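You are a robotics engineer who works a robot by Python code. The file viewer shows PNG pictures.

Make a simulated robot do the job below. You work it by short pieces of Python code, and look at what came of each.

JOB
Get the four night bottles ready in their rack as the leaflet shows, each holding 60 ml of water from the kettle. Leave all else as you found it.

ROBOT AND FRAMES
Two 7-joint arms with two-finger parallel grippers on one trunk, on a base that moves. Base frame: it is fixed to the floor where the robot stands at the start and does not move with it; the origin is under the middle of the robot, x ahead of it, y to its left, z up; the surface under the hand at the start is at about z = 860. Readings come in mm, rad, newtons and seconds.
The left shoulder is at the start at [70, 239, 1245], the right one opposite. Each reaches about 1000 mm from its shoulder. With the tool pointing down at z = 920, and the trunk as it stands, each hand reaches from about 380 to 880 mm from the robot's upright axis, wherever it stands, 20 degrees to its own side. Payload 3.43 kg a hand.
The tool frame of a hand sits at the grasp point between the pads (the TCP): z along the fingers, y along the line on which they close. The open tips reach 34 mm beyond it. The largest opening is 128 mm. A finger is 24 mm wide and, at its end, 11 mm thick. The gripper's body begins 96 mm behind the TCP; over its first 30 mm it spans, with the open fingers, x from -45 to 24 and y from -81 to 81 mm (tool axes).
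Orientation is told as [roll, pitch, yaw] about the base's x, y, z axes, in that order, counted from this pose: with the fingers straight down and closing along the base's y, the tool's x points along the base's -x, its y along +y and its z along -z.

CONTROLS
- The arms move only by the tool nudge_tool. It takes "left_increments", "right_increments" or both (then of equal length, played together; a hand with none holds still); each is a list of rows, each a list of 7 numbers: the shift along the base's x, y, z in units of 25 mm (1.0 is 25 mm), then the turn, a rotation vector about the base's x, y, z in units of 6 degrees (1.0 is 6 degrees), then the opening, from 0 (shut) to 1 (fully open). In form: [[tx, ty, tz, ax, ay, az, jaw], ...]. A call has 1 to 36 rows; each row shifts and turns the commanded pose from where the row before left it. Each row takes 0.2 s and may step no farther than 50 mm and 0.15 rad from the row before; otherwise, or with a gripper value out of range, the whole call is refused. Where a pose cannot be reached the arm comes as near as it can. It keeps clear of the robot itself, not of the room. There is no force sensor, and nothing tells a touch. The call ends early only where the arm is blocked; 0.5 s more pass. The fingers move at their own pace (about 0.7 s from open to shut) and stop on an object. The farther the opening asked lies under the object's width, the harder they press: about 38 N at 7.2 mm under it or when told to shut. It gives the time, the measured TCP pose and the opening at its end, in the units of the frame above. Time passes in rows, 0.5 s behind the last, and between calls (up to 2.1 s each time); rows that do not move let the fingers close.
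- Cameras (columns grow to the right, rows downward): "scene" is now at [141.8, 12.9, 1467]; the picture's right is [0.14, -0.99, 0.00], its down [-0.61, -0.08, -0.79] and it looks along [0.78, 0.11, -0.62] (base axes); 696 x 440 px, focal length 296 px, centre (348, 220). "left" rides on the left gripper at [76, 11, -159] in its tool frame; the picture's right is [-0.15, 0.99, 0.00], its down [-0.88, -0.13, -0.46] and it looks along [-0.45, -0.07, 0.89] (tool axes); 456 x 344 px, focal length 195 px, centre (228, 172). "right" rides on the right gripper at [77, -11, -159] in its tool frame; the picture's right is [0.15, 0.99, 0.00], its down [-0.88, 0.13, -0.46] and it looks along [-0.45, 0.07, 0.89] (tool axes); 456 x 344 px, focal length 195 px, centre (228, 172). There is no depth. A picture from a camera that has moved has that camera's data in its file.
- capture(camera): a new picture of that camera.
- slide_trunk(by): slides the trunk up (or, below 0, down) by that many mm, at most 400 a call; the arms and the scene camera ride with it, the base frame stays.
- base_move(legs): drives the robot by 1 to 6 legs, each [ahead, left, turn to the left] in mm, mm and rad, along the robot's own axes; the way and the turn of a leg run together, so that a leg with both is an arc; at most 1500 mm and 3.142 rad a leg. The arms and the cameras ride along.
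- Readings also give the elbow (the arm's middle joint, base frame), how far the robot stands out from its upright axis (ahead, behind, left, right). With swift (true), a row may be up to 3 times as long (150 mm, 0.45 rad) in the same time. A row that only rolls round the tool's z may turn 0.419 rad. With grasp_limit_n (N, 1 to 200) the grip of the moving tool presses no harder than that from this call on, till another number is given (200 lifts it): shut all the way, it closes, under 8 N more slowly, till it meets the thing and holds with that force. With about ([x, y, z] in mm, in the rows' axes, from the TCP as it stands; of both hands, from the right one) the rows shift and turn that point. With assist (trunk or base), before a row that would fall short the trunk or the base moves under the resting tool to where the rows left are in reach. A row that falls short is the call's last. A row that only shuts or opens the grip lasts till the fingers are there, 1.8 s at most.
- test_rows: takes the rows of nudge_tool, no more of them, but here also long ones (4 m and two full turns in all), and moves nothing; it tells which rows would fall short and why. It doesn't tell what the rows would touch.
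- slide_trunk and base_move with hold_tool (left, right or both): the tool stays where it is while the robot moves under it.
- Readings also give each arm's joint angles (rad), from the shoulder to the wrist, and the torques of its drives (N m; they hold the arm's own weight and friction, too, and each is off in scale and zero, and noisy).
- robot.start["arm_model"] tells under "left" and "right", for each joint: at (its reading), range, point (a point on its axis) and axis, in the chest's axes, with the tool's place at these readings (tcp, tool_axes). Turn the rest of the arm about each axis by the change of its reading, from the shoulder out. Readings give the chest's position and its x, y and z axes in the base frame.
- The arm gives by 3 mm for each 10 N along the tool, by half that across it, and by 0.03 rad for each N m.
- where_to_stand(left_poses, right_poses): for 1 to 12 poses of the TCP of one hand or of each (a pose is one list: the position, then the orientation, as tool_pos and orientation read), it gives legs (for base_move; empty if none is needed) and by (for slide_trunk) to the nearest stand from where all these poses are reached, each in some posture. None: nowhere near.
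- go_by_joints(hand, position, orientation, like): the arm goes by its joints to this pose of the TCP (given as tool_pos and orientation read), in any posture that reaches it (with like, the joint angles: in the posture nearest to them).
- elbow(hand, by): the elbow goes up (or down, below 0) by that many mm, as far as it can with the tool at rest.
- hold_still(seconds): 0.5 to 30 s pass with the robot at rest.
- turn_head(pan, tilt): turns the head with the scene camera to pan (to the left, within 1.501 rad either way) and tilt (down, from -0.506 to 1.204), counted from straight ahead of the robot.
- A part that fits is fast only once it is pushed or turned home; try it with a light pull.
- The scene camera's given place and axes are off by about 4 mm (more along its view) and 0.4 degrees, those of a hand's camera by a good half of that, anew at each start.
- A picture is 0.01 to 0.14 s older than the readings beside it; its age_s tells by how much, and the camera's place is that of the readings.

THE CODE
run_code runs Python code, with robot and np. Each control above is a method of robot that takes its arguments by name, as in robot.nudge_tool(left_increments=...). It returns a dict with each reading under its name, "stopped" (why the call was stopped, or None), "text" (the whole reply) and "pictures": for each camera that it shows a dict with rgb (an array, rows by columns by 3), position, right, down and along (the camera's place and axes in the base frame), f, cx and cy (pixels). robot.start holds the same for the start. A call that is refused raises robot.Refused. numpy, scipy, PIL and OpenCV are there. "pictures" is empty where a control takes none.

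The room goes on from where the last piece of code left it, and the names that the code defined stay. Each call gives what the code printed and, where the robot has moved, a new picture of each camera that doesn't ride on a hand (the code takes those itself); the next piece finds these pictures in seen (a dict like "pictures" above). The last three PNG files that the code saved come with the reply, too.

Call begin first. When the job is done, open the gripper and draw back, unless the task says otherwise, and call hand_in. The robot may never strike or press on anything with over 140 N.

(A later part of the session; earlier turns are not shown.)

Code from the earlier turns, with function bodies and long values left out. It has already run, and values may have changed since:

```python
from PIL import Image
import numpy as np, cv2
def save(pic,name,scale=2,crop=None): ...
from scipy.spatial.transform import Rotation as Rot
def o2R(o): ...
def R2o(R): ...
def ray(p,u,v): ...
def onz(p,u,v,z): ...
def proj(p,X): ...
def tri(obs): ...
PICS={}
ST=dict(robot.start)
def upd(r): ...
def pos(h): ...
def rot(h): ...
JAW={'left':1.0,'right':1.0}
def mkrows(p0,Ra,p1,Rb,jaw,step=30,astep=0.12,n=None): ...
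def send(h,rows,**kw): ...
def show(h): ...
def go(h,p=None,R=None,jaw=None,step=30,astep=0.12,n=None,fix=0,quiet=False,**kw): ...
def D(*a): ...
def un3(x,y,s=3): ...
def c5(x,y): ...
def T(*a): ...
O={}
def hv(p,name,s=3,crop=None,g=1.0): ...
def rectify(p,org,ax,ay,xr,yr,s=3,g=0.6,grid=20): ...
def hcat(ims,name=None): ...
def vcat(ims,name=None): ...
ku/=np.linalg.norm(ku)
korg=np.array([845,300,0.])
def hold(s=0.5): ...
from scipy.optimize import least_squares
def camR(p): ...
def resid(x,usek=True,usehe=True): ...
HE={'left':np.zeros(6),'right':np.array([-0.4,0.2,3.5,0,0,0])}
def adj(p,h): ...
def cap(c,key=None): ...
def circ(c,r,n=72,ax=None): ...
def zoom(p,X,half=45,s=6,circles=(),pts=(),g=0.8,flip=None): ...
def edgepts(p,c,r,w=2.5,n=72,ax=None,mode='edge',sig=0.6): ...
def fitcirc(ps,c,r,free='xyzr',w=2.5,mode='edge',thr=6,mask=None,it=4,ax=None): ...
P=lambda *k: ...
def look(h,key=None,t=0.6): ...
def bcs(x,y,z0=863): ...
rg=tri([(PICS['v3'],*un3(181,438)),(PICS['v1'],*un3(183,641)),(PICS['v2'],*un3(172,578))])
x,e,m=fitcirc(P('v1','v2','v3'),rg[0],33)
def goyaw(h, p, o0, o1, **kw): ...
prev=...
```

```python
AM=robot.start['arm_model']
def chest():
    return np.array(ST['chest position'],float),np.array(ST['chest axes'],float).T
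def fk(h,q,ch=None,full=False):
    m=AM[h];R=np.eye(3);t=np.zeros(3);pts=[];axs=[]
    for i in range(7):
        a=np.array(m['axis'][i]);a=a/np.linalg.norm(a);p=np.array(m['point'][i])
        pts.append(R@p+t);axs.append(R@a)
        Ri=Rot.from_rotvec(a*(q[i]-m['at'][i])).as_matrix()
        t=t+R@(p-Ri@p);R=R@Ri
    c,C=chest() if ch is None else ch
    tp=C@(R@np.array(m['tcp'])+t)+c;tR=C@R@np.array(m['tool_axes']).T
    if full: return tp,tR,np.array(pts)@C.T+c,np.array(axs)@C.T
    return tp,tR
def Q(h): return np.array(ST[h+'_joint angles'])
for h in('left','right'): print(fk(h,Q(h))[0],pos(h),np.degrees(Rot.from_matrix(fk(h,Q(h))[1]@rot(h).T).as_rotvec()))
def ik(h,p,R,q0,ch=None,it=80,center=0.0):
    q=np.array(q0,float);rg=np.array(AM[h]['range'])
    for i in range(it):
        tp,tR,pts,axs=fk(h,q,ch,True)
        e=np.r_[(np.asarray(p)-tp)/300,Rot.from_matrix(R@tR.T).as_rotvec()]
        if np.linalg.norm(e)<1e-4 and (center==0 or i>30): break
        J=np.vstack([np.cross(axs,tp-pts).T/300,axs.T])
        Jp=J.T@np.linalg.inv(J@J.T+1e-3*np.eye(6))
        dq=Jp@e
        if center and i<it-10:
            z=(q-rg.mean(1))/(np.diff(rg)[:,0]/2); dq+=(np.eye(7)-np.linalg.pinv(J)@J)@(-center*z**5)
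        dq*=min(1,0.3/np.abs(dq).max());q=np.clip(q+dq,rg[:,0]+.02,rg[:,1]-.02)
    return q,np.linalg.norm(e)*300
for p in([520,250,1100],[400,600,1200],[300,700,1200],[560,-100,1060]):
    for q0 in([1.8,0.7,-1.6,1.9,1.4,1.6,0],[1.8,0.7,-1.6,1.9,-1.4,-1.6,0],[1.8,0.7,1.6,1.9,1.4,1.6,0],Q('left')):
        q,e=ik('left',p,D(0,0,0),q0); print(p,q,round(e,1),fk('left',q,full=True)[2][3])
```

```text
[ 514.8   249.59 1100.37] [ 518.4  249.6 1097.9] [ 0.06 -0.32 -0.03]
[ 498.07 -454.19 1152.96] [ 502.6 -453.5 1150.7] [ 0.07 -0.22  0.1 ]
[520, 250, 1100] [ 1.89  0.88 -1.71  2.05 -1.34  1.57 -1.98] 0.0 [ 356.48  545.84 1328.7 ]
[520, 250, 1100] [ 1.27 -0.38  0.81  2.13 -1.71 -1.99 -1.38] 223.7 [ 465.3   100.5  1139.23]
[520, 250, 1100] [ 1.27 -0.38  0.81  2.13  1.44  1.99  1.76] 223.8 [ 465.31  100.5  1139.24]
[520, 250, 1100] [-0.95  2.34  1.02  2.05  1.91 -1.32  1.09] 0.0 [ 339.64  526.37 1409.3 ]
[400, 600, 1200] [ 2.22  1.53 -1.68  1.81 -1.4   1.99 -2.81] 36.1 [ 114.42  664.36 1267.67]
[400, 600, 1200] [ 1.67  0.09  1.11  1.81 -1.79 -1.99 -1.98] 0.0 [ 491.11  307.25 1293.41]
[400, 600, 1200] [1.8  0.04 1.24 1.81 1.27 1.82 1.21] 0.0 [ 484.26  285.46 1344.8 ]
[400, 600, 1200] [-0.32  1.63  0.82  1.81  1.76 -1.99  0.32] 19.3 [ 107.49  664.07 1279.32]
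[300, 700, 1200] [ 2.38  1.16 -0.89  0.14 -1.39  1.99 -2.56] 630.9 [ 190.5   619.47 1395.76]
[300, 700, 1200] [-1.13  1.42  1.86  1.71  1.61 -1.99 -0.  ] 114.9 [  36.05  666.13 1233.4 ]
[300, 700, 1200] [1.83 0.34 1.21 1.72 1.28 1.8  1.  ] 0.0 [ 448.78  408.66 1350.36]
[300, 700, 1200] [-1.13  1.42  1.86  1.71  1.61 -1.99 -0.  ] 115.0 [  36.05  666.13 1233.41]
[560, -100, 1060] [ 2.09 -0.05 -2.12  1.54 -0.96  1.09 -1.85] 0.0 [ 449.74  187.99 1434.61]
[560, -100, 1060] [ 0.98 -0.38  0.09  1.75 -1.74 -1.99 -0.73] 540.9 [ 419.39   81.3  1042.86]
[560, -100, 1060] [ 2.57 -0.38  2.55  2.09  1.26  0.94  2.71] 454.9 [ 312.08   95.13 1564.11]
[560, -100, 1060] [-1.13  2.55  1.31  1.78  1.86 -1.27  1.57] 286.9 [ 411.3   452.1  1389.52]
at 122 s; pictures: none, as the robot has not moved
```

```python
def send(h,rows,**kw):
    r=None
    for i in range(0,len(rows),36):
        r=upd(robot.nudge_tool(**{h+'_increments':[[float(x) for x in w] for w in rows[i:i+36]]},**kw))
        first=r['text'].split('clock:')[0].strip()
        if first: print('MSG',first)
        if r['stopped'] or 'short' in r['text']:
            print('STOPPED',r['stopped'],r['text'][:300]); r['stopped']=r['stopped'] or 'short'; break
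    return r
def go(h,p=None,R=None,jaw=None,step=30,astep=0.12,n=None,fix=0,quiet=False,tol=8,**kw):
    if jaw is not None: JAW[h]=jaw
    p=pos(h) if p is None else np.asarray(p,float)
    R=rot(h) if R is None else R
    r=send(h,mkrows(pos(h),rot(h),p,R,JAW[h],step,astep,n),**kw)
    if r['stopped'] or np.linalg.norm(p-pos(h))>tol:
        show(h); print(r['text'][:400]); raise RuntimeError('did not arrive %s'%p)
    for i in range(fix):
        e=np.linalg.norm(p-pos(h)); ea=np.linalg.norm(Rot.from_matrix(R@rot(h).T).as_rotvec())
        if e<0.8 and ea<0.006: break
        r=send(h,mkrows(pos(h),rot(h),p,R,JAW[h],step,astep),**kw)
    if not quiet: show(h)
    return r
go('left',[450,560,1130],D(0,0,0))
qa=Q('left'); qb,e=ik('left',[450,560,1130],D(0,0,0),[1.89,1.2,-1.71,2.05,1.80,-1.57,0.6]);print(qb,e)
for s in np.linspace(0,1,7):
    tp,tR,pts,_=fk('left',qa+(qb-qa)*s,full=True);print(tp,pts[3],np.degrees(R2o(tR)))
```

```text
left pos [ 451.9  567.  1128.1] ori deg [ 0.06  0.   -0.11] w 128.2 q [-0.58  1.7   0.81  1.87  1.74 -1.76  0.39] elb [132.2, 659.6, 1299.4] t 125.4
[ 2.    1.47 -1.71  1.87  1.7  -1.84  0.42] 0.008497496408268098
[ 447.32  565.3  1131.02] [ 129.74  661.   1298.09] [ 0.14 -0.21 -0.15]
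[ 427.92  585.45 1128.76] [ 106.02  664.62 1290.38] [-0.4  -0.3   3.29]
[ 417.78  591.87 1118.58] [  94.72  666.86 1273.88] [-2.1  -0.18  5.07]
[ 419.11  586.35 1108.2 ] [  97.64  667.44 1257.5 ] [-3.76  0.03  4.95]
[ 429.05  574.33 1104.75] [ 111.44  666.44 1249.5 ] [-4.31  0.14  3.38]
[ 441.55  563.19 1112.02] [ 128.85  664.27 1254.91] [-3.07  0.11  1.33]
[ 450.  560. 1130.] [ 140.94  661.54 1273.92] [ 0.  0. -0.]
at 125 s; pictures: scene
```

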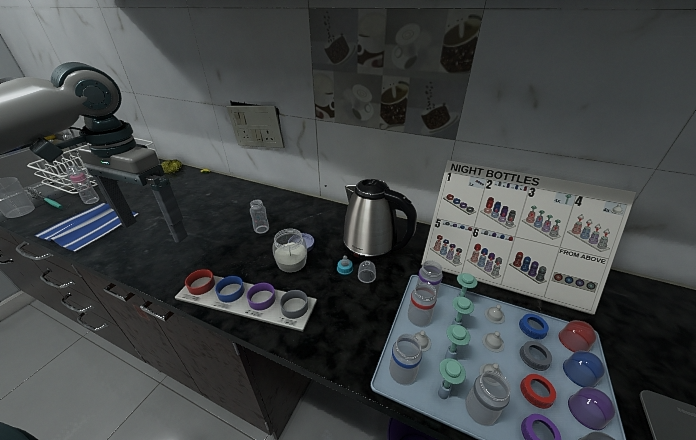

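```python
r=upd(robot.go_by_joints(hand='left',position=[450,560,1130],orientation=[0,0,0],like=[float(x) for x in qb])); print(r['text'][:200]); show('left')
go('left',[560,100,1100],D(0,0,0))
prev=(0,0,0)
for i,(p,o) in enumerate([([600,-100,1060],(0,0,0)),([540,-60,1060],(0,0,0)),([560,-110,1060],(0,0,-50)),([540,-130,1060],(0,0,-80)),([570,-50,1060],(0,0,50)),([530,-60,1060],(0,0,100)),([520,-60,1060],(0,-25,0))]):
    r=goyaw('left',p,prev,o);prev=o;look('left','cl%d'%i);show('left')
    assert np.linalg.norm(pos('left')-p)<10
go('left',[520,250,1100],D(0,0,0))
vcat([hcat([Image.fromarray(PICS['cl%d'%i]['rgb']) for i in js]) for js in((0,1,2,3),(4,5,6))],'a.png')
```

```text
clock: 133.2
left_tool_pos: [450.5, 561.0, 1128.1]
left_orientation: [-0.004, 0.004, -0.002]
left_grip_width: 128.2
left_joint angles: [1.677, 1.475, -1.36, 1.88, 1.686, -1.869, 0.422]
left_joint torq
left pos [ 450.5  561.  1128.1] ori deg [-0.23  0.23 -0.11] w 128.2 q [ 1.68  1.48 -1.36  1.88  1.69 -1.87  0.42] elb [142.1, 662.7, 1263.9] t 133.2
left pos [ 560.3   99.4 1101. ] ori deg [ 0.23 -0.17  0.06] w 128.2 q [ 1.66  0.51 -1.44  1.86  1.69 -1.72  1.37] elb [459.2, 418.5, 1284.8] t 137.2
left pos [ 599.1 -100.3 1059.9] ori deg [ 0.06  0.06 -0.11] w 128.2 q [ 1.62  0.04 -1.49  1.42  1.6  -1.65  1.38] elb [497.6, 224.6, 1269.3] t 140.3
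left pos [ 538.7  -60.3 1058.9] ori deg [ 0.   -0.06 -0.11] w 128.2 q [ 1.62  0.16 -1.5   1.72  1.62 -1.64  1.56] elb [498.0, 274.1, 1273.2] t 142.1
left pos [ 560.7 -108.4 1060.9] ori deg [ -0.34   0.29 -49.85] w 128.2 q [ 1.6   0.04 -1.48  1.53  1.6  -1.67  0.62] elb [498.4, 228.9, 1266.8] t 144.8
left pos [ 541.2 -133.1 1059.4] ori deg [  0.06  -0.4  -79.76] w 128.2 q [ 1.59  0.   -1.48  1.55  1.58 -1.66  0.16] elb [496.9, 208.5, 1265.2] t 146.9
left pos [ 570.8  -46.8 1059.1] ori deg [ 0.34  0.06 49.68] w 128.2 q [ 1.61  0.18 -1.5   1.64  1.62 -1.64  2.33] elb [497.1, 282.5, 1272.7] t 152.1
left pos [ 529.2  -62.5 1061.2] ori deg [ -0.29   0.   100.15] w 128.2 q [ 2.24 -0.04 -2.28  1.75  2.29 -0.89  3.02] elb [413.0, 199.1, 1493.5] t 155.3
left pos [ 518.6  -57.9 1059.1] ori deg [  0.23 -24.87  -0.06] w 128.2 q [ 2.29 -0.07 -2.21  2.07  1.53 -0.87  2.05] elb [401.2, 186.3, 1514.0] t 159.6
left pos [ 518.7  251.6 1100.5] ori deg [-0.17 -0.06  0.29] w 128.2 q [ 2.21  0.81 -2.15  2.07  1.91 -1.29  1.1 ] elb [336.1, 529.2, 1420.9] t 162.4
at 162 s; pictures: scene, a.png
```

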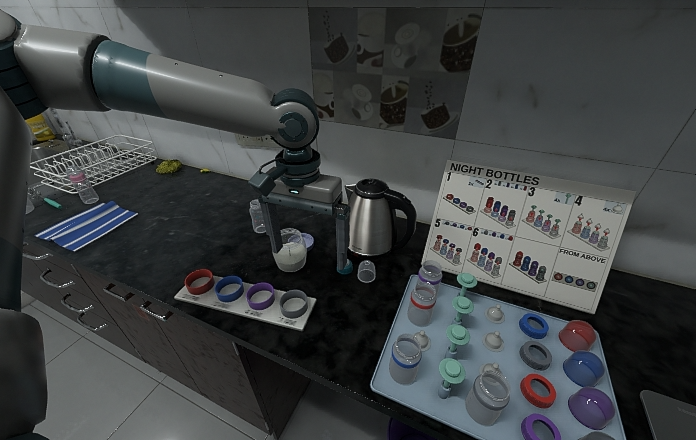

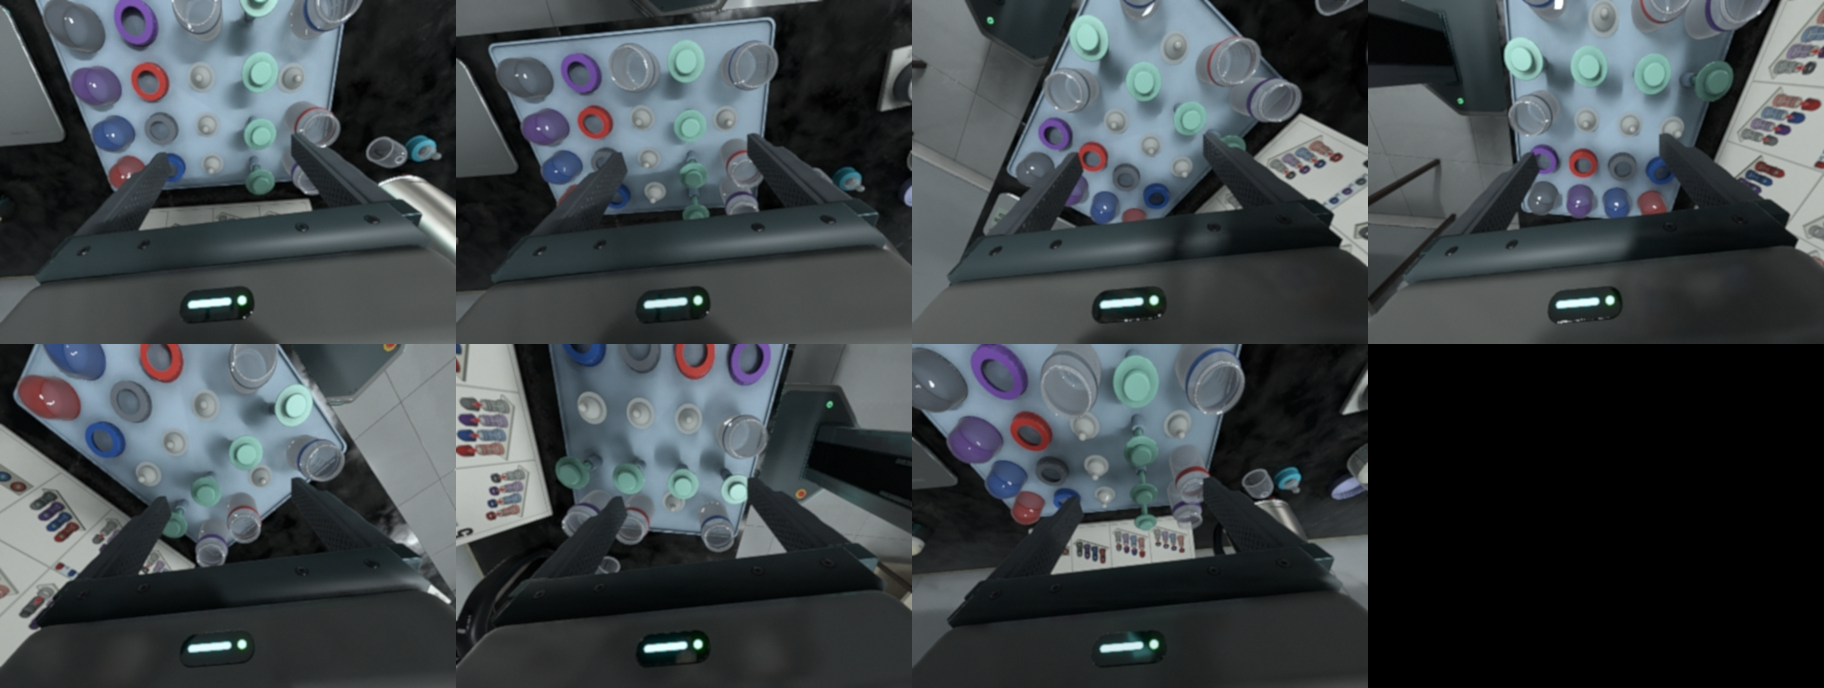

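```python
def gmask(h):
    m=np.ones((344,456),np.uint8)
    if h=='right': poly=[(0,200),(46,200),(60,190),(130,146),(158,131),(167,131),(167,160),(124,214),(318,232),(283,172),(283,156),(290,150),(322,168),(400,236),(456,250),(456,344),(0,344)]
    else: poly=[(0,285),(30,275),(74,230),(135,170),(161,149),(168,150),(174,172),(143,230),(328,207),(289,152),(289,132),(300,131),(325,145),(400,198),(456,205),(456,344),(0,344)]
    cv2.fillPoly(m,[np.array(poly,np.int32)],0); return cv2.erode(m,np.ones((5,5),np.uint8))
GM={h:gmask(h) for h in('left','right')}
def vis(p,X,q):
    if p['adj']=='scene': return np.ones(len(q),bool)
    u=np.clip(q[:,0].astype(int),0,455);v=np.clip(q[:,1].astype(int),0,343);return GM[p['adj']][v,u]>0
fG=lambda A:(A[...,1]-np.maximum(A[...,2],A[...,0]))*2
fR=lambda A:(A[...,0]-A[...,1])
fB=lambda A:(A[...,2]-A[...,0]*0.5-A[...,1]*0.5)
fP=lambda A:(A[...,2]*.5+A[...,0]*.5-A[...,1])
neg=lambda f:(lambda A:-f(A))
FE={'v1':([685,-64.5,949.6],22,fG),'v2':([608,-59,949.6],22,fG),'v3':([531,-53,949.6],22,fG),'v4':([454,-47.5,949.6],22,fG),
    'cB':([674,-229,880.6],16.8,neg(fB)),'cR':([519.5,-217.7,880.6],16.8,neg(fR)),'cP':([442,-212,880.6],16.8,neg(fP)),
    't1':([679,-147,865],21.5,'edge'),'t2':([602,-141,865],21.5,'edge'),'t3':([525,-135.5,865],21.5,'edge')}
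views=['cr%d'%i for i in range(7)]+['u0','u1','u2','u3','v1','v2','v3']+['cl%d'%i for i in range(7)]
def measure():
    obs=[]
    for k in views:
        p=PICS[k]
        for n,(c,r,f) in FE.items():
            if n[0]=='t': continue
            q=proj(p,circ(c,r));inside=(q[:,0]>3)&(q[:,0]<453)&(q[:,1]>3)&vis(p,None,q)
            if inside.mean()<0.85: continue
            x,e,m=fitcirc([p],c,r,'xyr',w=4,mode=f,thr=5,mask=vis)
            if m>45 and e<0.3 and abs(x[3]-r)<1.5: obs.append((k,n,proj(p,x[:3]),x[3]))
    return obs
obs=measure();print(len(obs))
fn=[n for n in FE if n[0]!='t']
def baf(x):
    he={'right':x[:6],'left':x[6:12]};Xs=x[12:12+3*len(fn)].reshape(-1,3);dv=x[12+3*len(fn):].reshape(-1,6);o=[];cams={}
    for i,k in enumerate(views):
        p=PICS[k];raw=p['raw'];R=camR(raw);h=he[p['adj']]
        cams[k]=(raw['position']+R@h[:3]+dv[i,:3],Rot.from_rotvec(dv[i,3:]/1000).as_matrix()@R@Rot.from_rotvec(h[3:]/1000).as_matrix())
    for k,n,uv,_ in obs:
        c,R=cams[k];q=R.T@(Xs[fn.index(n)]-c);o+=list((q[:2]/q[2]*195.4+[228,172]-uv)/0.3)
    return np.r_[o,x[:3]/2.5,x[3:6]/4,x[6:9]/2.5,x[9:12]/4,(dv/[.8,.8,.8,2,2,2]).ravel()]
s=least_squares(baf,np.r_[np.zeros(12),np.array([FE[n][0] for n in fn]).ravel(),np.zeros(6*len(views))],loss='soft_l1')
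print('rms',np.sqrt(np.mean(s.fun[:2*len(obs)]**2))*.3,'right',s.x[:6],'left',s.x[6:12])
cov=np.linalg.inv(s.jac.T@s.jac);print(np.sqrt(np.diag(cov))[:12])
for n,X in zip(fn,s.x[12:12+3*len(fn)].reshape(-1,3)):print(n,X,np.mean([o[3] for o in obs if o[1]==n]))
for k,d in zip(views,s.x[12+3*len(fn):].reshape(-1,6)):print(k,d,sum(o[0]==k for o in obs))
```

```text
87
rms 0.06678116958069374 right [ 0.72 -0.98  1.87 -2.69  3.34 -2.11] left [-0.36 -0.05 -0.46 -0.94 -1.46 -2.13]
[0.68 0.95 1.41 2.19 2.16 2.39 0.78 1.   1.41 2.41 2.44 2.64]
v1 [683.77 -62.65 951.64] 22.701826740009782
v2 [606.76 -57.09 950.84] 22.35537393011373
v3 [529.56 -51.85 950.97] 22.335022967821157
v4 [452.47 -46.55 951.1 ] 22.4003119598323
cB [ 672.35 -226.62  881.9 ] 16.51934493916155
cR [ 518.57 -216.41  881.44] 16.687942770831917
cP [ 441.44 -211.16  881.61] 16.77910523270862
cr0 [ 0.03 -0.17  0.19 -0.4  -0.28  0.48] 3
cr1 [-0.04  0.31 -0.1   0.26  0.16 -0.02] 5
cr2 [-0.53  0.26  0.45  0.14  0.68  0.42] 6
cr3 [ 0.24  0.18  0.28  0.33 -0.58  0.04] 2
cr4 [ 0.28  0.77  0.03  1.11 -0.29 -0.45] 3
cr5 [ 0.13  0.11 -0.18  0.39 -0.1   0.29] 4
cr6 [ 0.4  -0.95  0.1  -1.69 -0.68 -1.35] 7
u0 [ 0.35 -0.1   0.74 -0.23 -1.32  0.46] 5
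u1 [-0.14  0.31 -0.65  0.76  0.3   0.02] 5
u2 [-0.58  0.37 -0.46  0.98  0.95 -0.19] 5
u3 [-0.25 -1.08 -0.25 -1.55  0.39 -0.06] 5
v1 [ 0.49  1.02 -0.25  1.32 -0.89  0.65] 4
v2 [ 0.75  0.44  0.1   1.18 -0.36  0.56] 3
v3 [ 0.18  0.02  0.04 -0.06 -0.35  0.48] 1
cl0 [ 0.02 -0.19 -0.3   0.09  0.12 -0.54] 4
cl1 [ 0.17 -0.23  0.39 -0.66 -0.36  0.53] 5
cl2 [-0.03  0.22 -0.12  0.28  0.11 -0.06] 5
cl3 [-0.05 -0.87 -0.08 -1.57  0.14  0.47] 4
cl4 [-0.48 -1.02 -0.22 -1.03  1.07 -0.05] 4
cl5 [-1.1   0.03 -0.05  0.02  1.26  0.5 ] 2
cl6 [-0.19 -0.13  0.45 -0.62 -0.1  -0.99] 5
at 162 s; pictures: none, as the robot has not moved
```

```python
HE['right']=np.r_[s.x[:3],s.x[3:6]/1000];HE['left']=np.r_[s.x[6:9],s.x[9:12]/1000]
for n,X in zip(fn,s.x[12:12+3*len(fn)].reshape(-1,3)): O[n]=X.copy()
for k in list(PICS):
    if k in('l0','k1','k2'): PICS[k]=adj(PICS[k],'left')
    elif PICS[k].get('adj') in('left','right'): PICS[k]=adj(PICS[k],PICS[k]['adj'])
upd(robot.turn_head(pan=-0.65,tilt=0.7))
go('right',[520,-480,1080],D(0,0,0),quiet=True);look('right','w1')
go('right',[660,-560,1120],D(0,-10,0),quiet=True);look('right','w2')
hv(PICS['w1'],'a.png',g=.6);hv(PICS['w2'],'b.png',g=.6)
def top(p,z,xr,yr,s=2,grid=50): return rectify(p,[0,0,z],[0,-1,0],[1,0,0],(-yr[1],-yr[0]),xr,s=s,grid=grid)
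hcat([top(PICS[k],860,(350,1000),(-850,-330),s=1.5) for k in('w1','w2')],'c.png')
```

```text
at 170 s; pictures: scene, a.png, b.png, c.png
```

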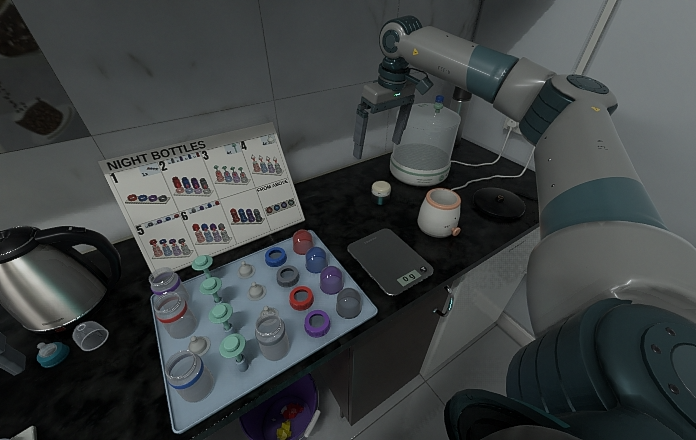

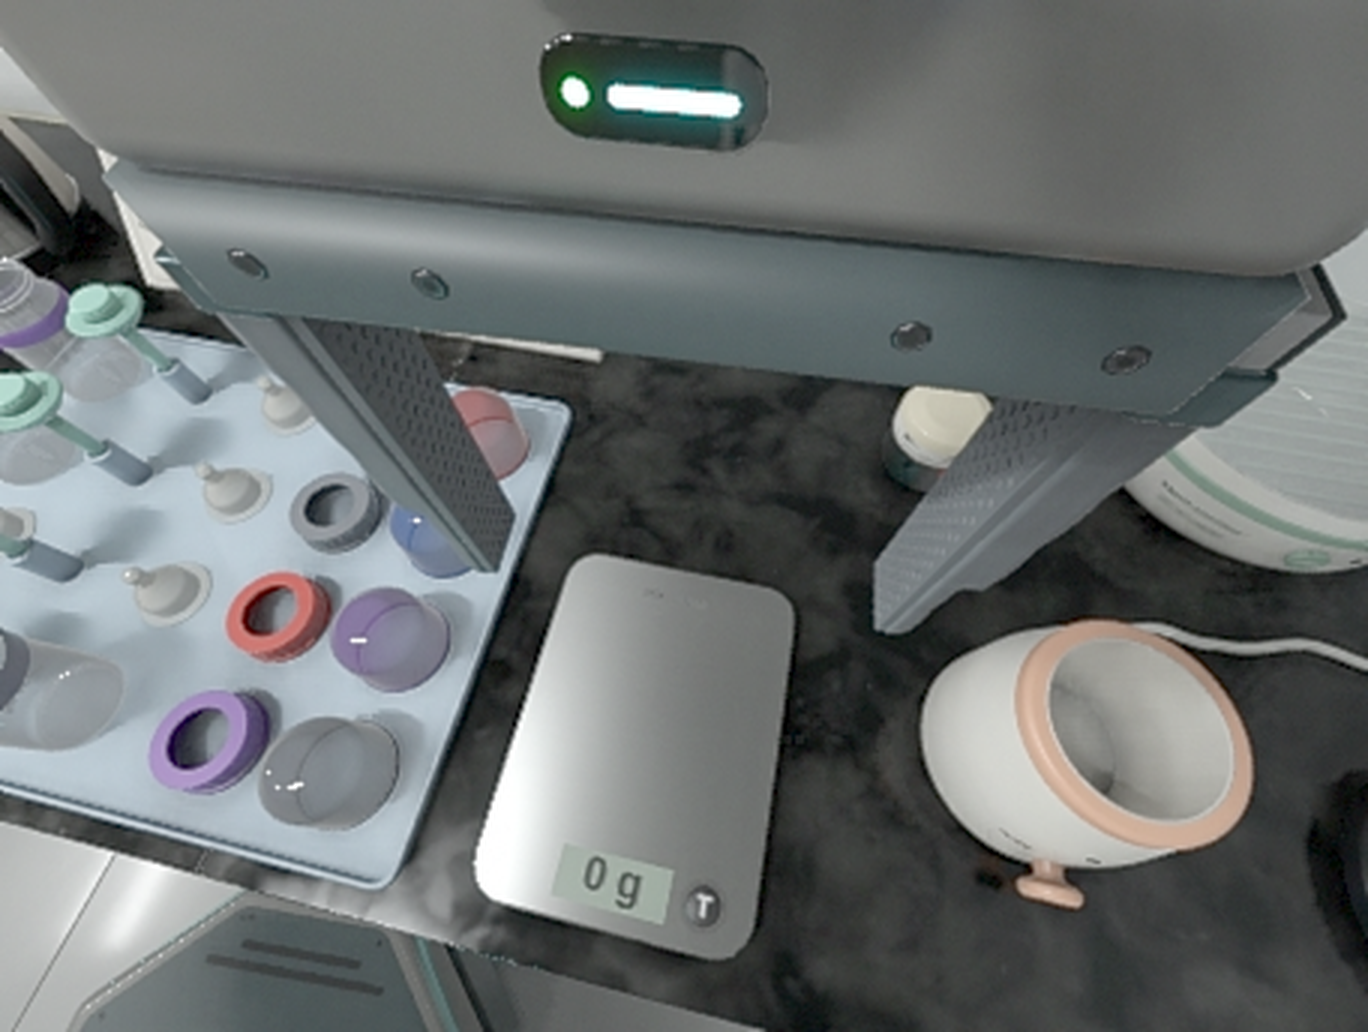

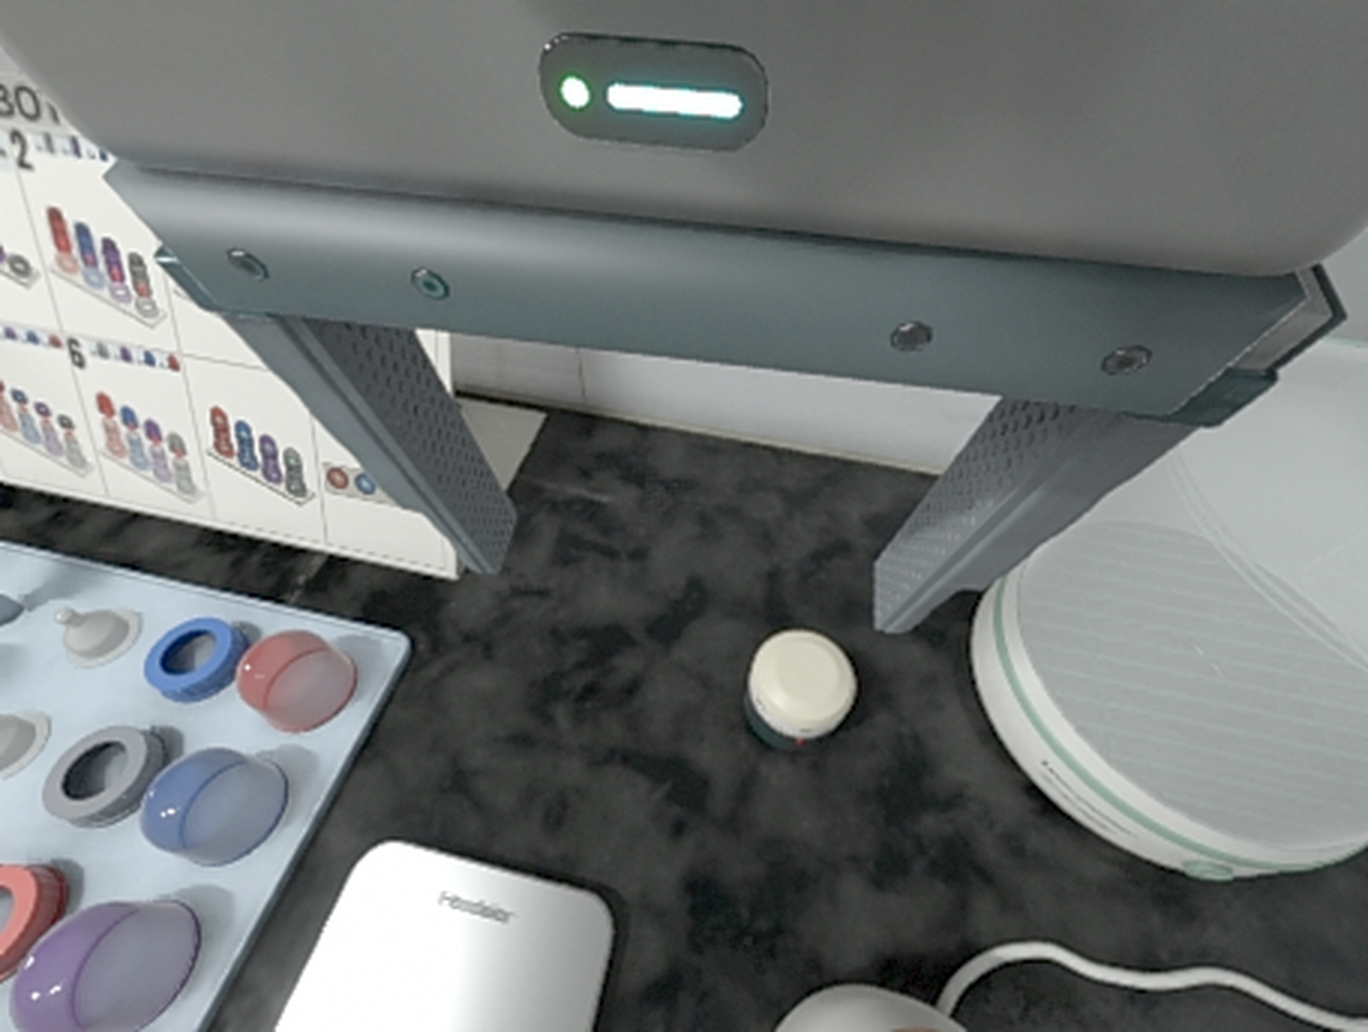

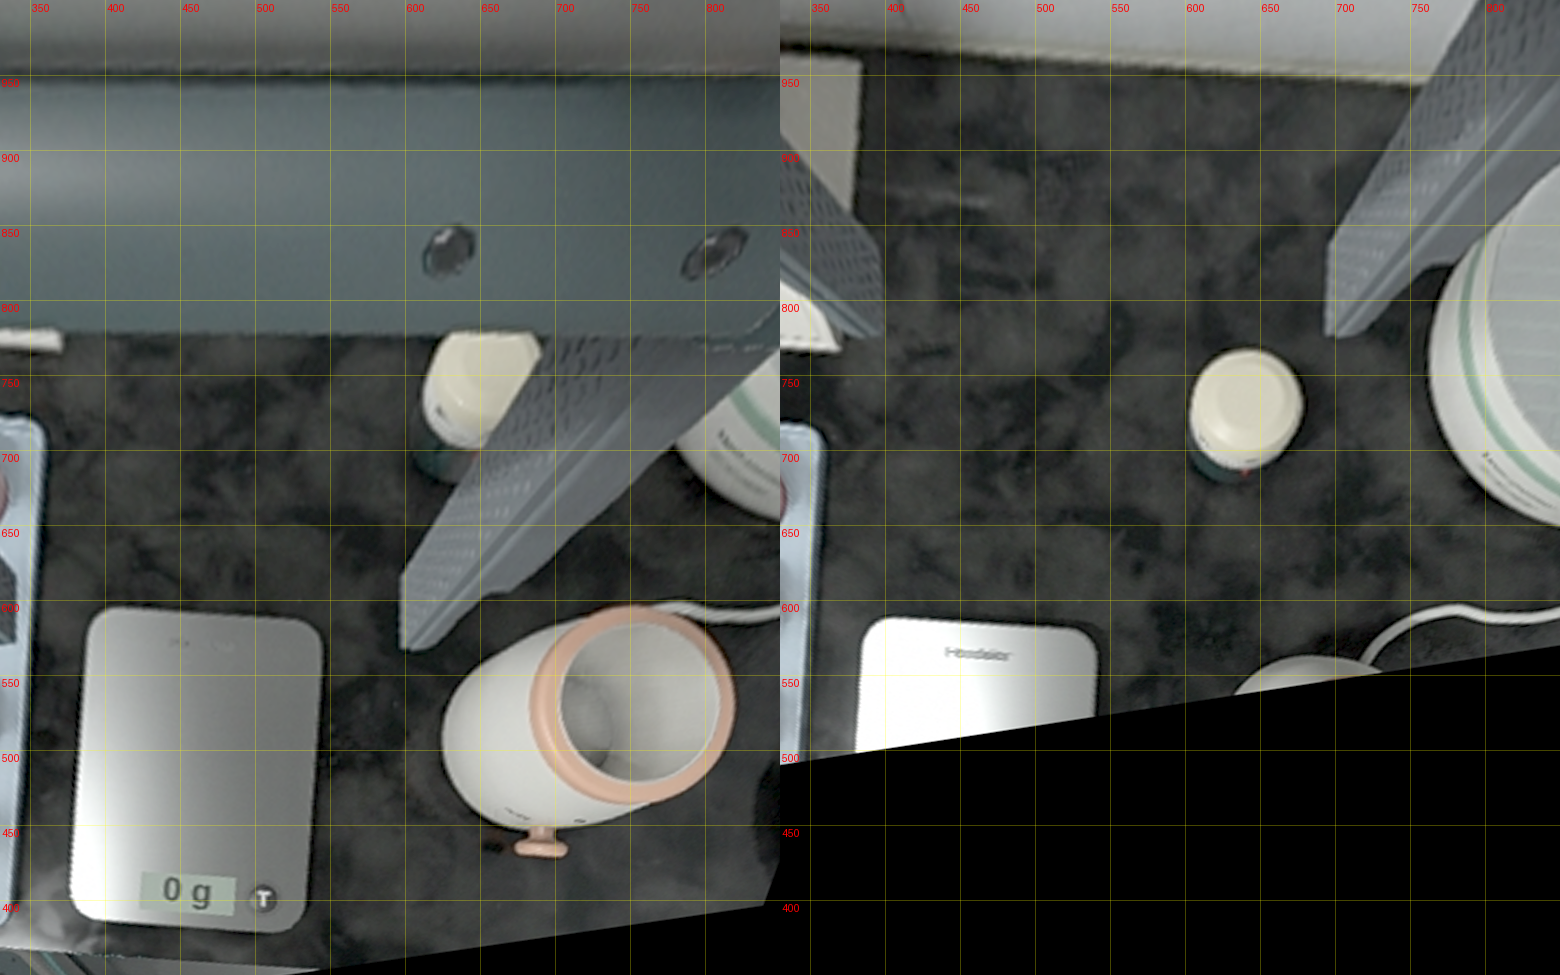

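```python
print('T',T(('w1',703,905),('v3',1325,955),('cr5',(456-(610-456))*3,(344-(557-344))*3)))
print('T',T(('w1',703,905),('v3',1325,955)))
print('logo',T(('w1',676,600),('w2',477,906),('t3',1107,688),('t6',676,650)))
print('g',T(('w1',597,874),('t6',577,1000),('v3',1277,938)))
print('timer',T(('w1',945,425),('w2',803,678)))
def chat(x,y,dz=0): return (np.array([x+3.3,y,1244.7+dz]),np.eye(3))
gp=korg+ku*207+[0,0,980]; print(gp)
for b in((0,150),(40,200),(40,260),(0,300)):
    for dz in(0,100):
      for z in (980,1130):
        q,e=ik('right',[gp[0],gp[1],z],D(0,0,-99.3),[1.7,0.3,-1.6,1.4,-1.45,1.6,-0.5],chat(*b,dz));print(b,dz,z,q,round(e,1))
for b in((0,-240),):
    q=[1.7,0.8,-1.6,1.4,-1.45,1.6,-2]
    for th in(0,20,40,50,60,70,80,90):
        R=D(0,-th,0); lip=np.array([555,-470,max(990,875+185*np.cos(np.radians(th)))]); tp=lip-R@np.array([207,0,-65])
        q,e=ik('right',tp,R,q,chat(*b));print(th,tp,q,round(e,1),fk('right',q,chat(*b),True)[2][3])
    for p in([550,-465,930],[550,-465,1060],[688,20,930],[510,598,930],[510,598,1060]):
        print(p,ik('left',p,D(0,0,0),[1.6,0.2,-1.5,1.7,1.6,-1.6,1.4],chat(*b)))
```

```text
T (array([ 403.54, -504.9 ,  892.38]), [[-0.7, -1.3], [-8.1, -1.4], [1.4, -5.0]])
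T (array([ 403.32, -504.17,  878.67]), [[0.0, -0.2], [0.1, 0.1]])
logo (array([ 565.02, -466.53,  877.45]), [[-0.4, 0.6], [0.2, 0.2], [0.1, -0.7], [0.2, -0.2]])
g (array([ 409.28, -447.4 ,  876.48]), [[-0.1, 0.3], [0.1, -0.4], [0.0, 0.0]])
timer (array([ 713.25, -635.33,  897.05]), [[0.4, 0.3], [-0.4, -0.4]])
[811.71  95.69 980.  ]
(0, 150) 0 980 [ 1.54 -0.12 -1.64  0.29 -1.51  1.52 -1.  ] 0.0
(0, 150) 0 1130 [ 1.74 -0.08 -1.62  0.37 -1.45  1.7  -0.95] 7.4
(0, 150) 100 980 [ 1.42 -0.07 -1.7   0.4  -1.52  1.38 -0.94] 9.3
(0, 150) 100 1130 [ 1.6  -0.11 -1.63  0.3  -1.5   1.59 -1.  ] 0.0
(40, 200) 0 980 [ 1.56  0.21 -1.65  0.91 -1.53  1.5  -0.71] 0.0
(40, 200) 0 1130 [ 1.75  0.18 -1.6   0.84 -1.44  1.69 -0.74] 0.0
(40, 200) 100 980 [ 1.42  0.17 -1.68  0.83 -1.59  1.38 -0.75] 0.0
(40, 200) 100 1130 [ 1.62  0.21 -1.63  0.91 -1.5   1.56 -0.71] 0.0
(40, 260) 0 980 [ 1.56  0.32 -1.65  0.97 -1.53  1.5  -0.75] 0.0
(40, 260) 0 1130 [ 1.75  0.29 -1.61  0.91 -1.44  1.69 -0.79] 0.0
(40, 260) 100 980 [ 1.43  0.28 -1.68  0.9  -1.58  1.37 -0.79] 0.0
(40, 260) 100 1130 [ 1.62  0.32 -1.63  0.98 -1.5   1.56 -0.75] 0.0
(0, 300) 0 980 [ 1.55  0.25 -1.64  0.67 -1.52  1.51 -0.98] 0.0
(0, 300) 0 1130 [ 1.74  0.2  -1.62  0.56 -1.47  1.71 -1.04] 0.0
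(0, 300) 100 980 [ 1.41  0.19 -1.65  0.54 -1.55  1.39 -1.05] 0.0
(0, 300) 100 1130 [ 1.61  0.25 -1.63  0.67 -1.5   1.57 -0.98] 0.0
0 [ 762. -470.  995.] [ 1.58  0.45 -1.64  1.07 -1.53  1.52 -2.53] 0.0 [ 468.62 -637.44 1246.97]
20 [ 771.75 -470.   1058.56] [ 1.67  0.6  -1.65  1.43 -1.75  1.33 -2.28] 0.0 [ 439.   -695.47 1279.82]
40 [ 755.35 -470.   1099.98] [ 1.71  0.74 -1.68  1.78 -2.11  1.21 -1.97] 0.0 [ 405.34 -743.76 1288.55]
50 [ 737.85 -470.   1110.71] [ 1.69  0.79 -1.69  1.95 -2.35  1.21 -1.8 ] 0.0 [ 389.98 -763.36 1280.83]
60 [ 714.79 -470.   1136.77] [ 1.68  0.85 -1.69  2.11 -2.57  1.26 -1.67] 0.0 [ 375.66 -779.34 1276.18]
70 [ 686.88 -470.   1162.29] [ 1.66  0.89 -1.69  2.25 -2.79  1.35 -1.57] 0.0 [ 363.94 -791.6  1268.32]
80 [ 654.96 -470.   1182.57] [ 1.7   0.91 -1.81  2.39 -2.84  1.46 -1.44] 68.1 [ 356.56 -797.77 1276.1 ]
90 [ 620. -470. 1197.] [ 2.21  0.58 -2.55  2.49 -2.84  1.68 -0.76] 112.6 [ 379.41 -699.85 1444.82]
[550, -465, 930] (array([ 1.44, -0.25, -1.63,  1.18,  1.47, -1.5 ,  1.44]), np.float64(0.000692349903651118))
[550, -465, 1060] (array([ 1.63, -0.24, -1.51,  1.2 ,  1.62, -1.63,  1.45]), np.float64(0.0004038197939068787))
[688, 20, 930] (array([ 1.44,  0.65, -1.58,  1.42,  1.49, -1.48,  0.78]), np.float64(0.00012853925757464913))
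[510, 598, 930] (array([ 1.39,  1.2 , -1.57,  0.62,  1.67, -1.42, -0.59]), np.float64(0.023092945338701185))
[510, 598, 1060] (array([ 1.63,  1.22, -1.46,  0.65,  1.45, -1.69, -0.57]), np.float64(0.014432183401016903))
at 170 s; pictures: none, as the robot has not moved
```

```python
go('right',[480,-380,1150],D(0,0,0))
upd(robot.turn_head(pan=-0.2,tilt=0.1));save(cap('scene','up'),'a.png',1.5)
upd(robot.turn_head(pan=-0.2,tilt=0.65))
qa=Q('right');qb=qa.copy();qb[4]+=np.pi;qb[5]*=-1;qb[6]+=np.pi
for s_ in np.linspace(0,1,7):
    tp,tR,pts,_=fk('right',qa+(qb-qa)*s_,full=True);print(tp,pts[3],np.degrees(R2o(tR)))
qm=qa.copy();qm[5]=0;print(fk('right',qm))
```

```text
right pos [ 476.9 -376.3 1150.4] ori deg [ 0.06 -0.11 -0.29] w 128.4 q [ 1.87  1.18 -1.51  2.09 -1.31  1.8  -2.19] elb [256.0, -624.4, 1305.4] t 172.1
[ 472.72 -377.4  1154.8 ] [ 255.71 -623.72 1306.1 ] [-0.   -0.33 -0.15]
[ 456.98 -210.65 1224.43] [ 255.71 -623.72 1306.1 ] [ 38.67  25.47 -23.33]
[ 497.64 -143.87 1369.63] [ 255.71 -623.72 1306.1 ] [ 57.01  80.53 -39.06]
[ 605.38 -190.72 1444.26] [ 255.71 -623.72 1306.1 ] [-106.01   34.8   135.02]
[ 684.64 -278.45 1370.75] [ 255.71 -623.72 1306.1 ] [-84.56 -26.21 112.49]
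[ 635.37 -339.08 1225.44] [ 255.71 -623.72 1306.1 ] [-18.41 -42.41  39.45]
[ 472.73 -377.54 1154.71] [ 255.71 -623.72 1306.1 ] [-0.   -0.33 -0.15]
(array([ 605.38, -190.74, 1444.33]), array([[-0.58, -0.58,  0.57],
       [ 0.58,  0.19,  0.79],
       [-0.57,  0.79,  0.23]]))
at 175 s; pictures: scene, a.png
```

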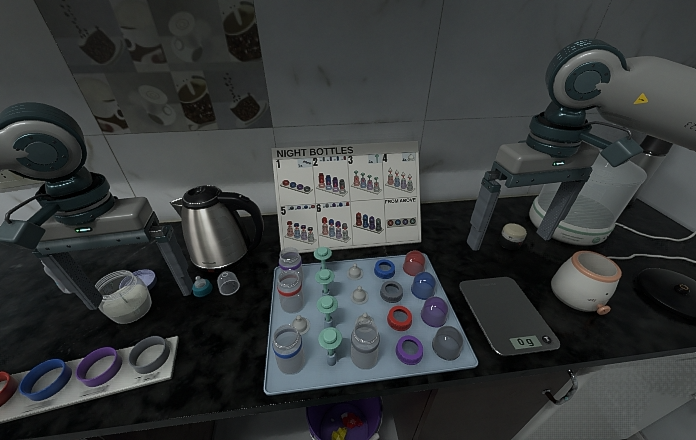

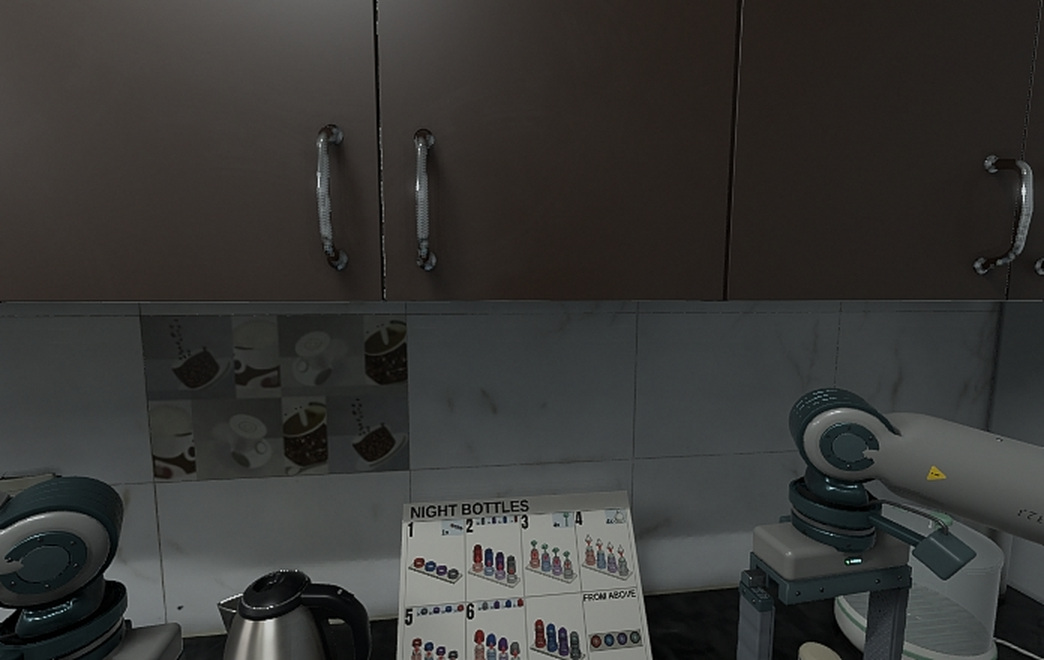

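```python
p=PICS['up'];print(p['position'])
for u in(100,348,600):
    o,d=ray(p,u,200.3)
    print([ (o+d*(x-o[0])/d[0]) for x in(620,680,980)])
upd(robot.slide_trunk(by=-0.0)) if False else None
# second view of the cabinet from a lower head
go('left',[480,300,1200],D(0,0,0),quiet=True)
r=upd(robot.slide_trunk(by=-100));show('left');show('right')
upd(robot.turn_head(pan=-0.2,tilt=0.1));p2=cap('scene','up2');save(p2,'a.png',1.5)
r=upd(robot.slide_trunk(by=100));upd(robot.turn_head(pan=-0.2,tilt=0.65));show('left');show('right')
```

```text
[ 146.6  -19.3 1521.2]
[array([ 620.  ,  236.21, 1506.45]), array([ 680.  ,  268.59, 1504.58]), array([ 980.  ,  430.51, 1495.24])]
[array([ 620.  , -115.69, 1504.02]), array([ 680.  , -127.9 , 1501.85]), array([ 980.  , -188.99, 1490.96])]
[array([ 620.  , -621.44, 1500.54]), array([ 680.  , -697.76, 1497.92]), array([  980.  , -1079.34,  1484.82])]
left pos [ 477.4  298.6 1100.6] ori deg [-0.06  0.   -0.23] w 128.2 q [ 2.42  0.93 -2.1   2.08  2.06 -1.51  1.  ] elb [265.4, 568.6, 1343.0] t 178.1
right pos [ 475.9 -375.9 1052.7] ori deg [ 0.06 -0.11 -0.29] w 128.4 q [ 1.87  1.18 -1.52  2.09 -1.31  1.8  -2.19] elb [254.6, -622.7, 1206.8] t 178.1
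left pos [ 478.4  299.3 1200. ] ori deg [-0.06  0.   -0.17] w 128.2 q [ 2.42  0.93 -2.1   2.08  2.07 -1.51  0.99] elb [266.6, 567.2, 1444.4] t 182.7
right pos [ 476.1 -376.2 1151.2] ori deg [ 0.06 -0.11 -0.29] w 128.4 q [ 1.88  1.17 -1.52  2.09 -1.3   1.8  -2.19] elb [256.6, -624.9, 1304.7] t 182.7
at 183 s; pictures: scene, a.png
```

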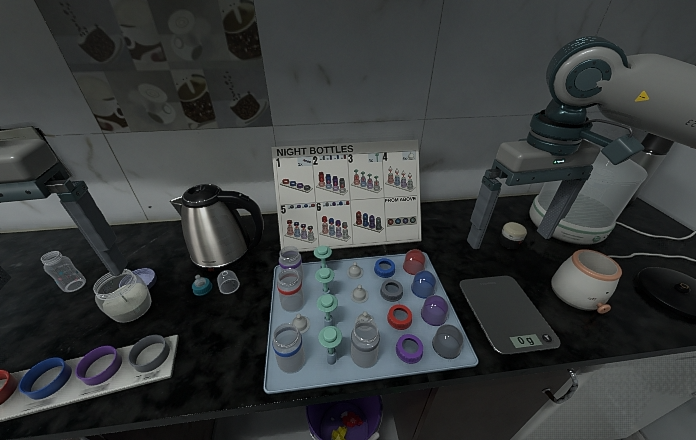

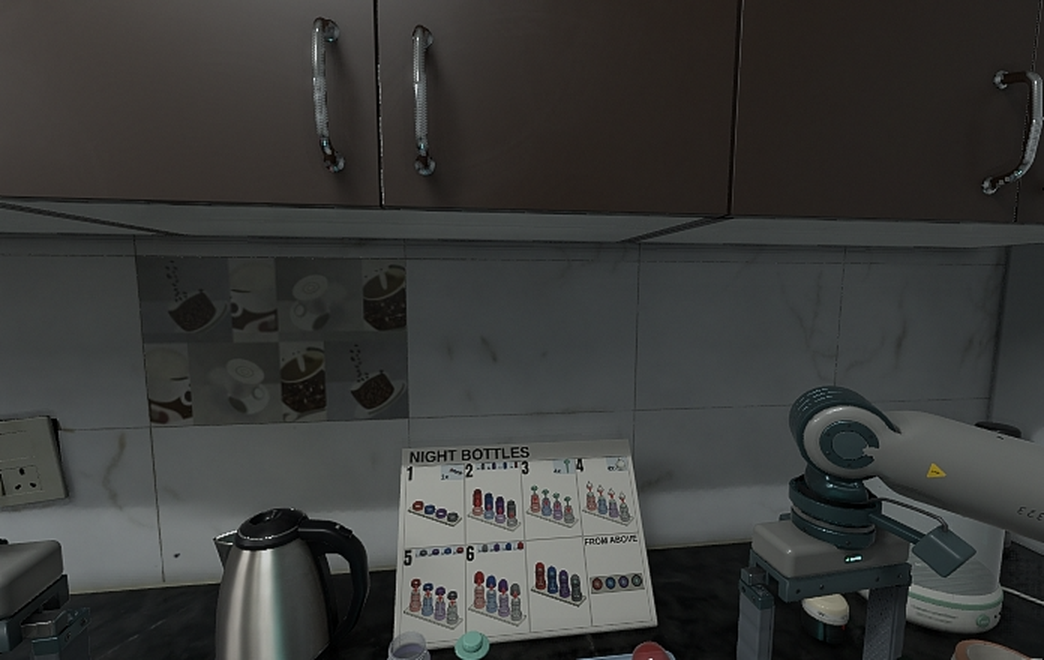

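```python
def goq(h,q):
    tp,tR=fk(h,q)
    r=upd(robot.go_by_joints(hand=h,position=[float(x) for x in tp],orientation=[float(x) for x in R2o(tR)],like=[float(x) for x in q]));show(h);return r
go('left',[480,350,1120],D(0,0,0),quiet=True)
go('right',[450,-380,1070],D(0,0,0))
qa=Q('right');qb=qa.copy();qb[4]+=np.pi;qb[5]*=-1;qb[6]+=np.pi
for s_ in (0.33,0.67,1):
    goq('right',qa+(qb-qa)*s_)
```

```text
right pos [ 451.2 -383.4 1069.5] ori deg [-0.06 -0.06  0.46] w 128.4 q [ 1.73  1.26 -1.56  2.21 -1.44  1.67 -2.19] elb [227.0, -636.9, 1270.2] t 186.3
right pos [ 477.4 -153.9 1264. ] ori deg [ 26.76  77.46 -69.79] w 128.4 q [ 1.91  1.26 -1.76  2.22 -0.29  0.55 -1.25] elb [219.5, -637.3, 1293.8] t 188.8
right pos [ 655.6 -281.3 1262.3] ori deg [-78.38 -23.78 111.84] w 128.4 q [ 1.8   1.27 -1.63  2.22  0.66 -0.56 -0.06] elb [224.9, -640.0, 1272.8] t 191.3
right pos [ 449.4 -383.9 1068. ] ori deg [-0.17 -0.4   0.11] w 128.4 q [ 1.77  1.27 -1.6   2.22  1.71 -1.66  0.95] elb [223.1, -640.1, 1271.3] t 193.7
at 194 s; pictures: scene
```

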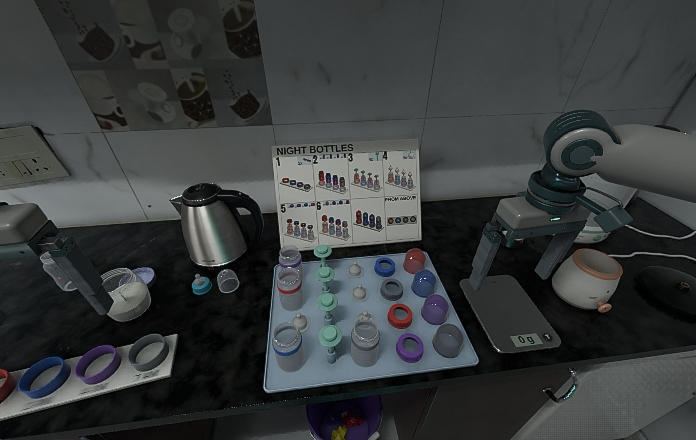

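```python
go('right',[520,-300,1140],D(0,0,0),quiet=True)
def base_to(x,y,hd=0.0):
    bx,by,bh=ST['robot x, y, heading'];d=np.array([x-bx,y-by]);c,s_=np.cos(bh),np.sin(bh)
    r=upd(robot.base_move(legs=[[float(c*d[0]+s_*d[1]),float(-s_*d[0]+c*d[1]),float(hd-bh)]]))
    print('base',ST['robot x, y, heading'],r['stopped'],r['text'].split('clock:')[0]);return r
base_to(40,260);show('left');show('right')
goyaw('right',[740,100,1150],(0,0,0),(0,0,-99.3));show('right')
go('right',[811.7,95.7,1140],D(0,0,-99.3),fix=1)
p=look('right','g1');hv(p,'a.png',g=.55)
```

```text
base [38.7, 254.2, -0.006] None 
left pos [ 521.9  603.5 1120.3] ori deg [-0.11  0.   -0.4 ] w 128.2 q [ 2.3   1.07 -2.16  2.13  1.89 -1.46  0.94] elb [293.5, 856.8, 1385.1] t 197.6
right pos [ 558.5  -47.4 1139.2] ori deg [-0.06  0.06 -0.29] w 128.4 q [ 1.84  0.97 -1.54  2.02  1.81 -1.73  1.07] elb [366.9, -324.7, 1319.3] t 197.6
right pos [ 738.4   98.6 1150.2] ori deg [  0.11  -0.23 -99.18] w 128.4 q [ 1.84  0.44 -1.66  1.33  1.8  -1.65  2.61] elb [494.6, -139.2, 1353.7] t 201.5
right pos [ 812.3   95.1 1139.2] ori deg [ -0.06   0.23 -99.64] w 128.4 q [ 1.79  0.29 -1.66  0.93  1.75 -1.67  2.37] elb [516.8, -81.2, 1335.8] t 203.4
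at 204 s; pictures: scene, a.png
```

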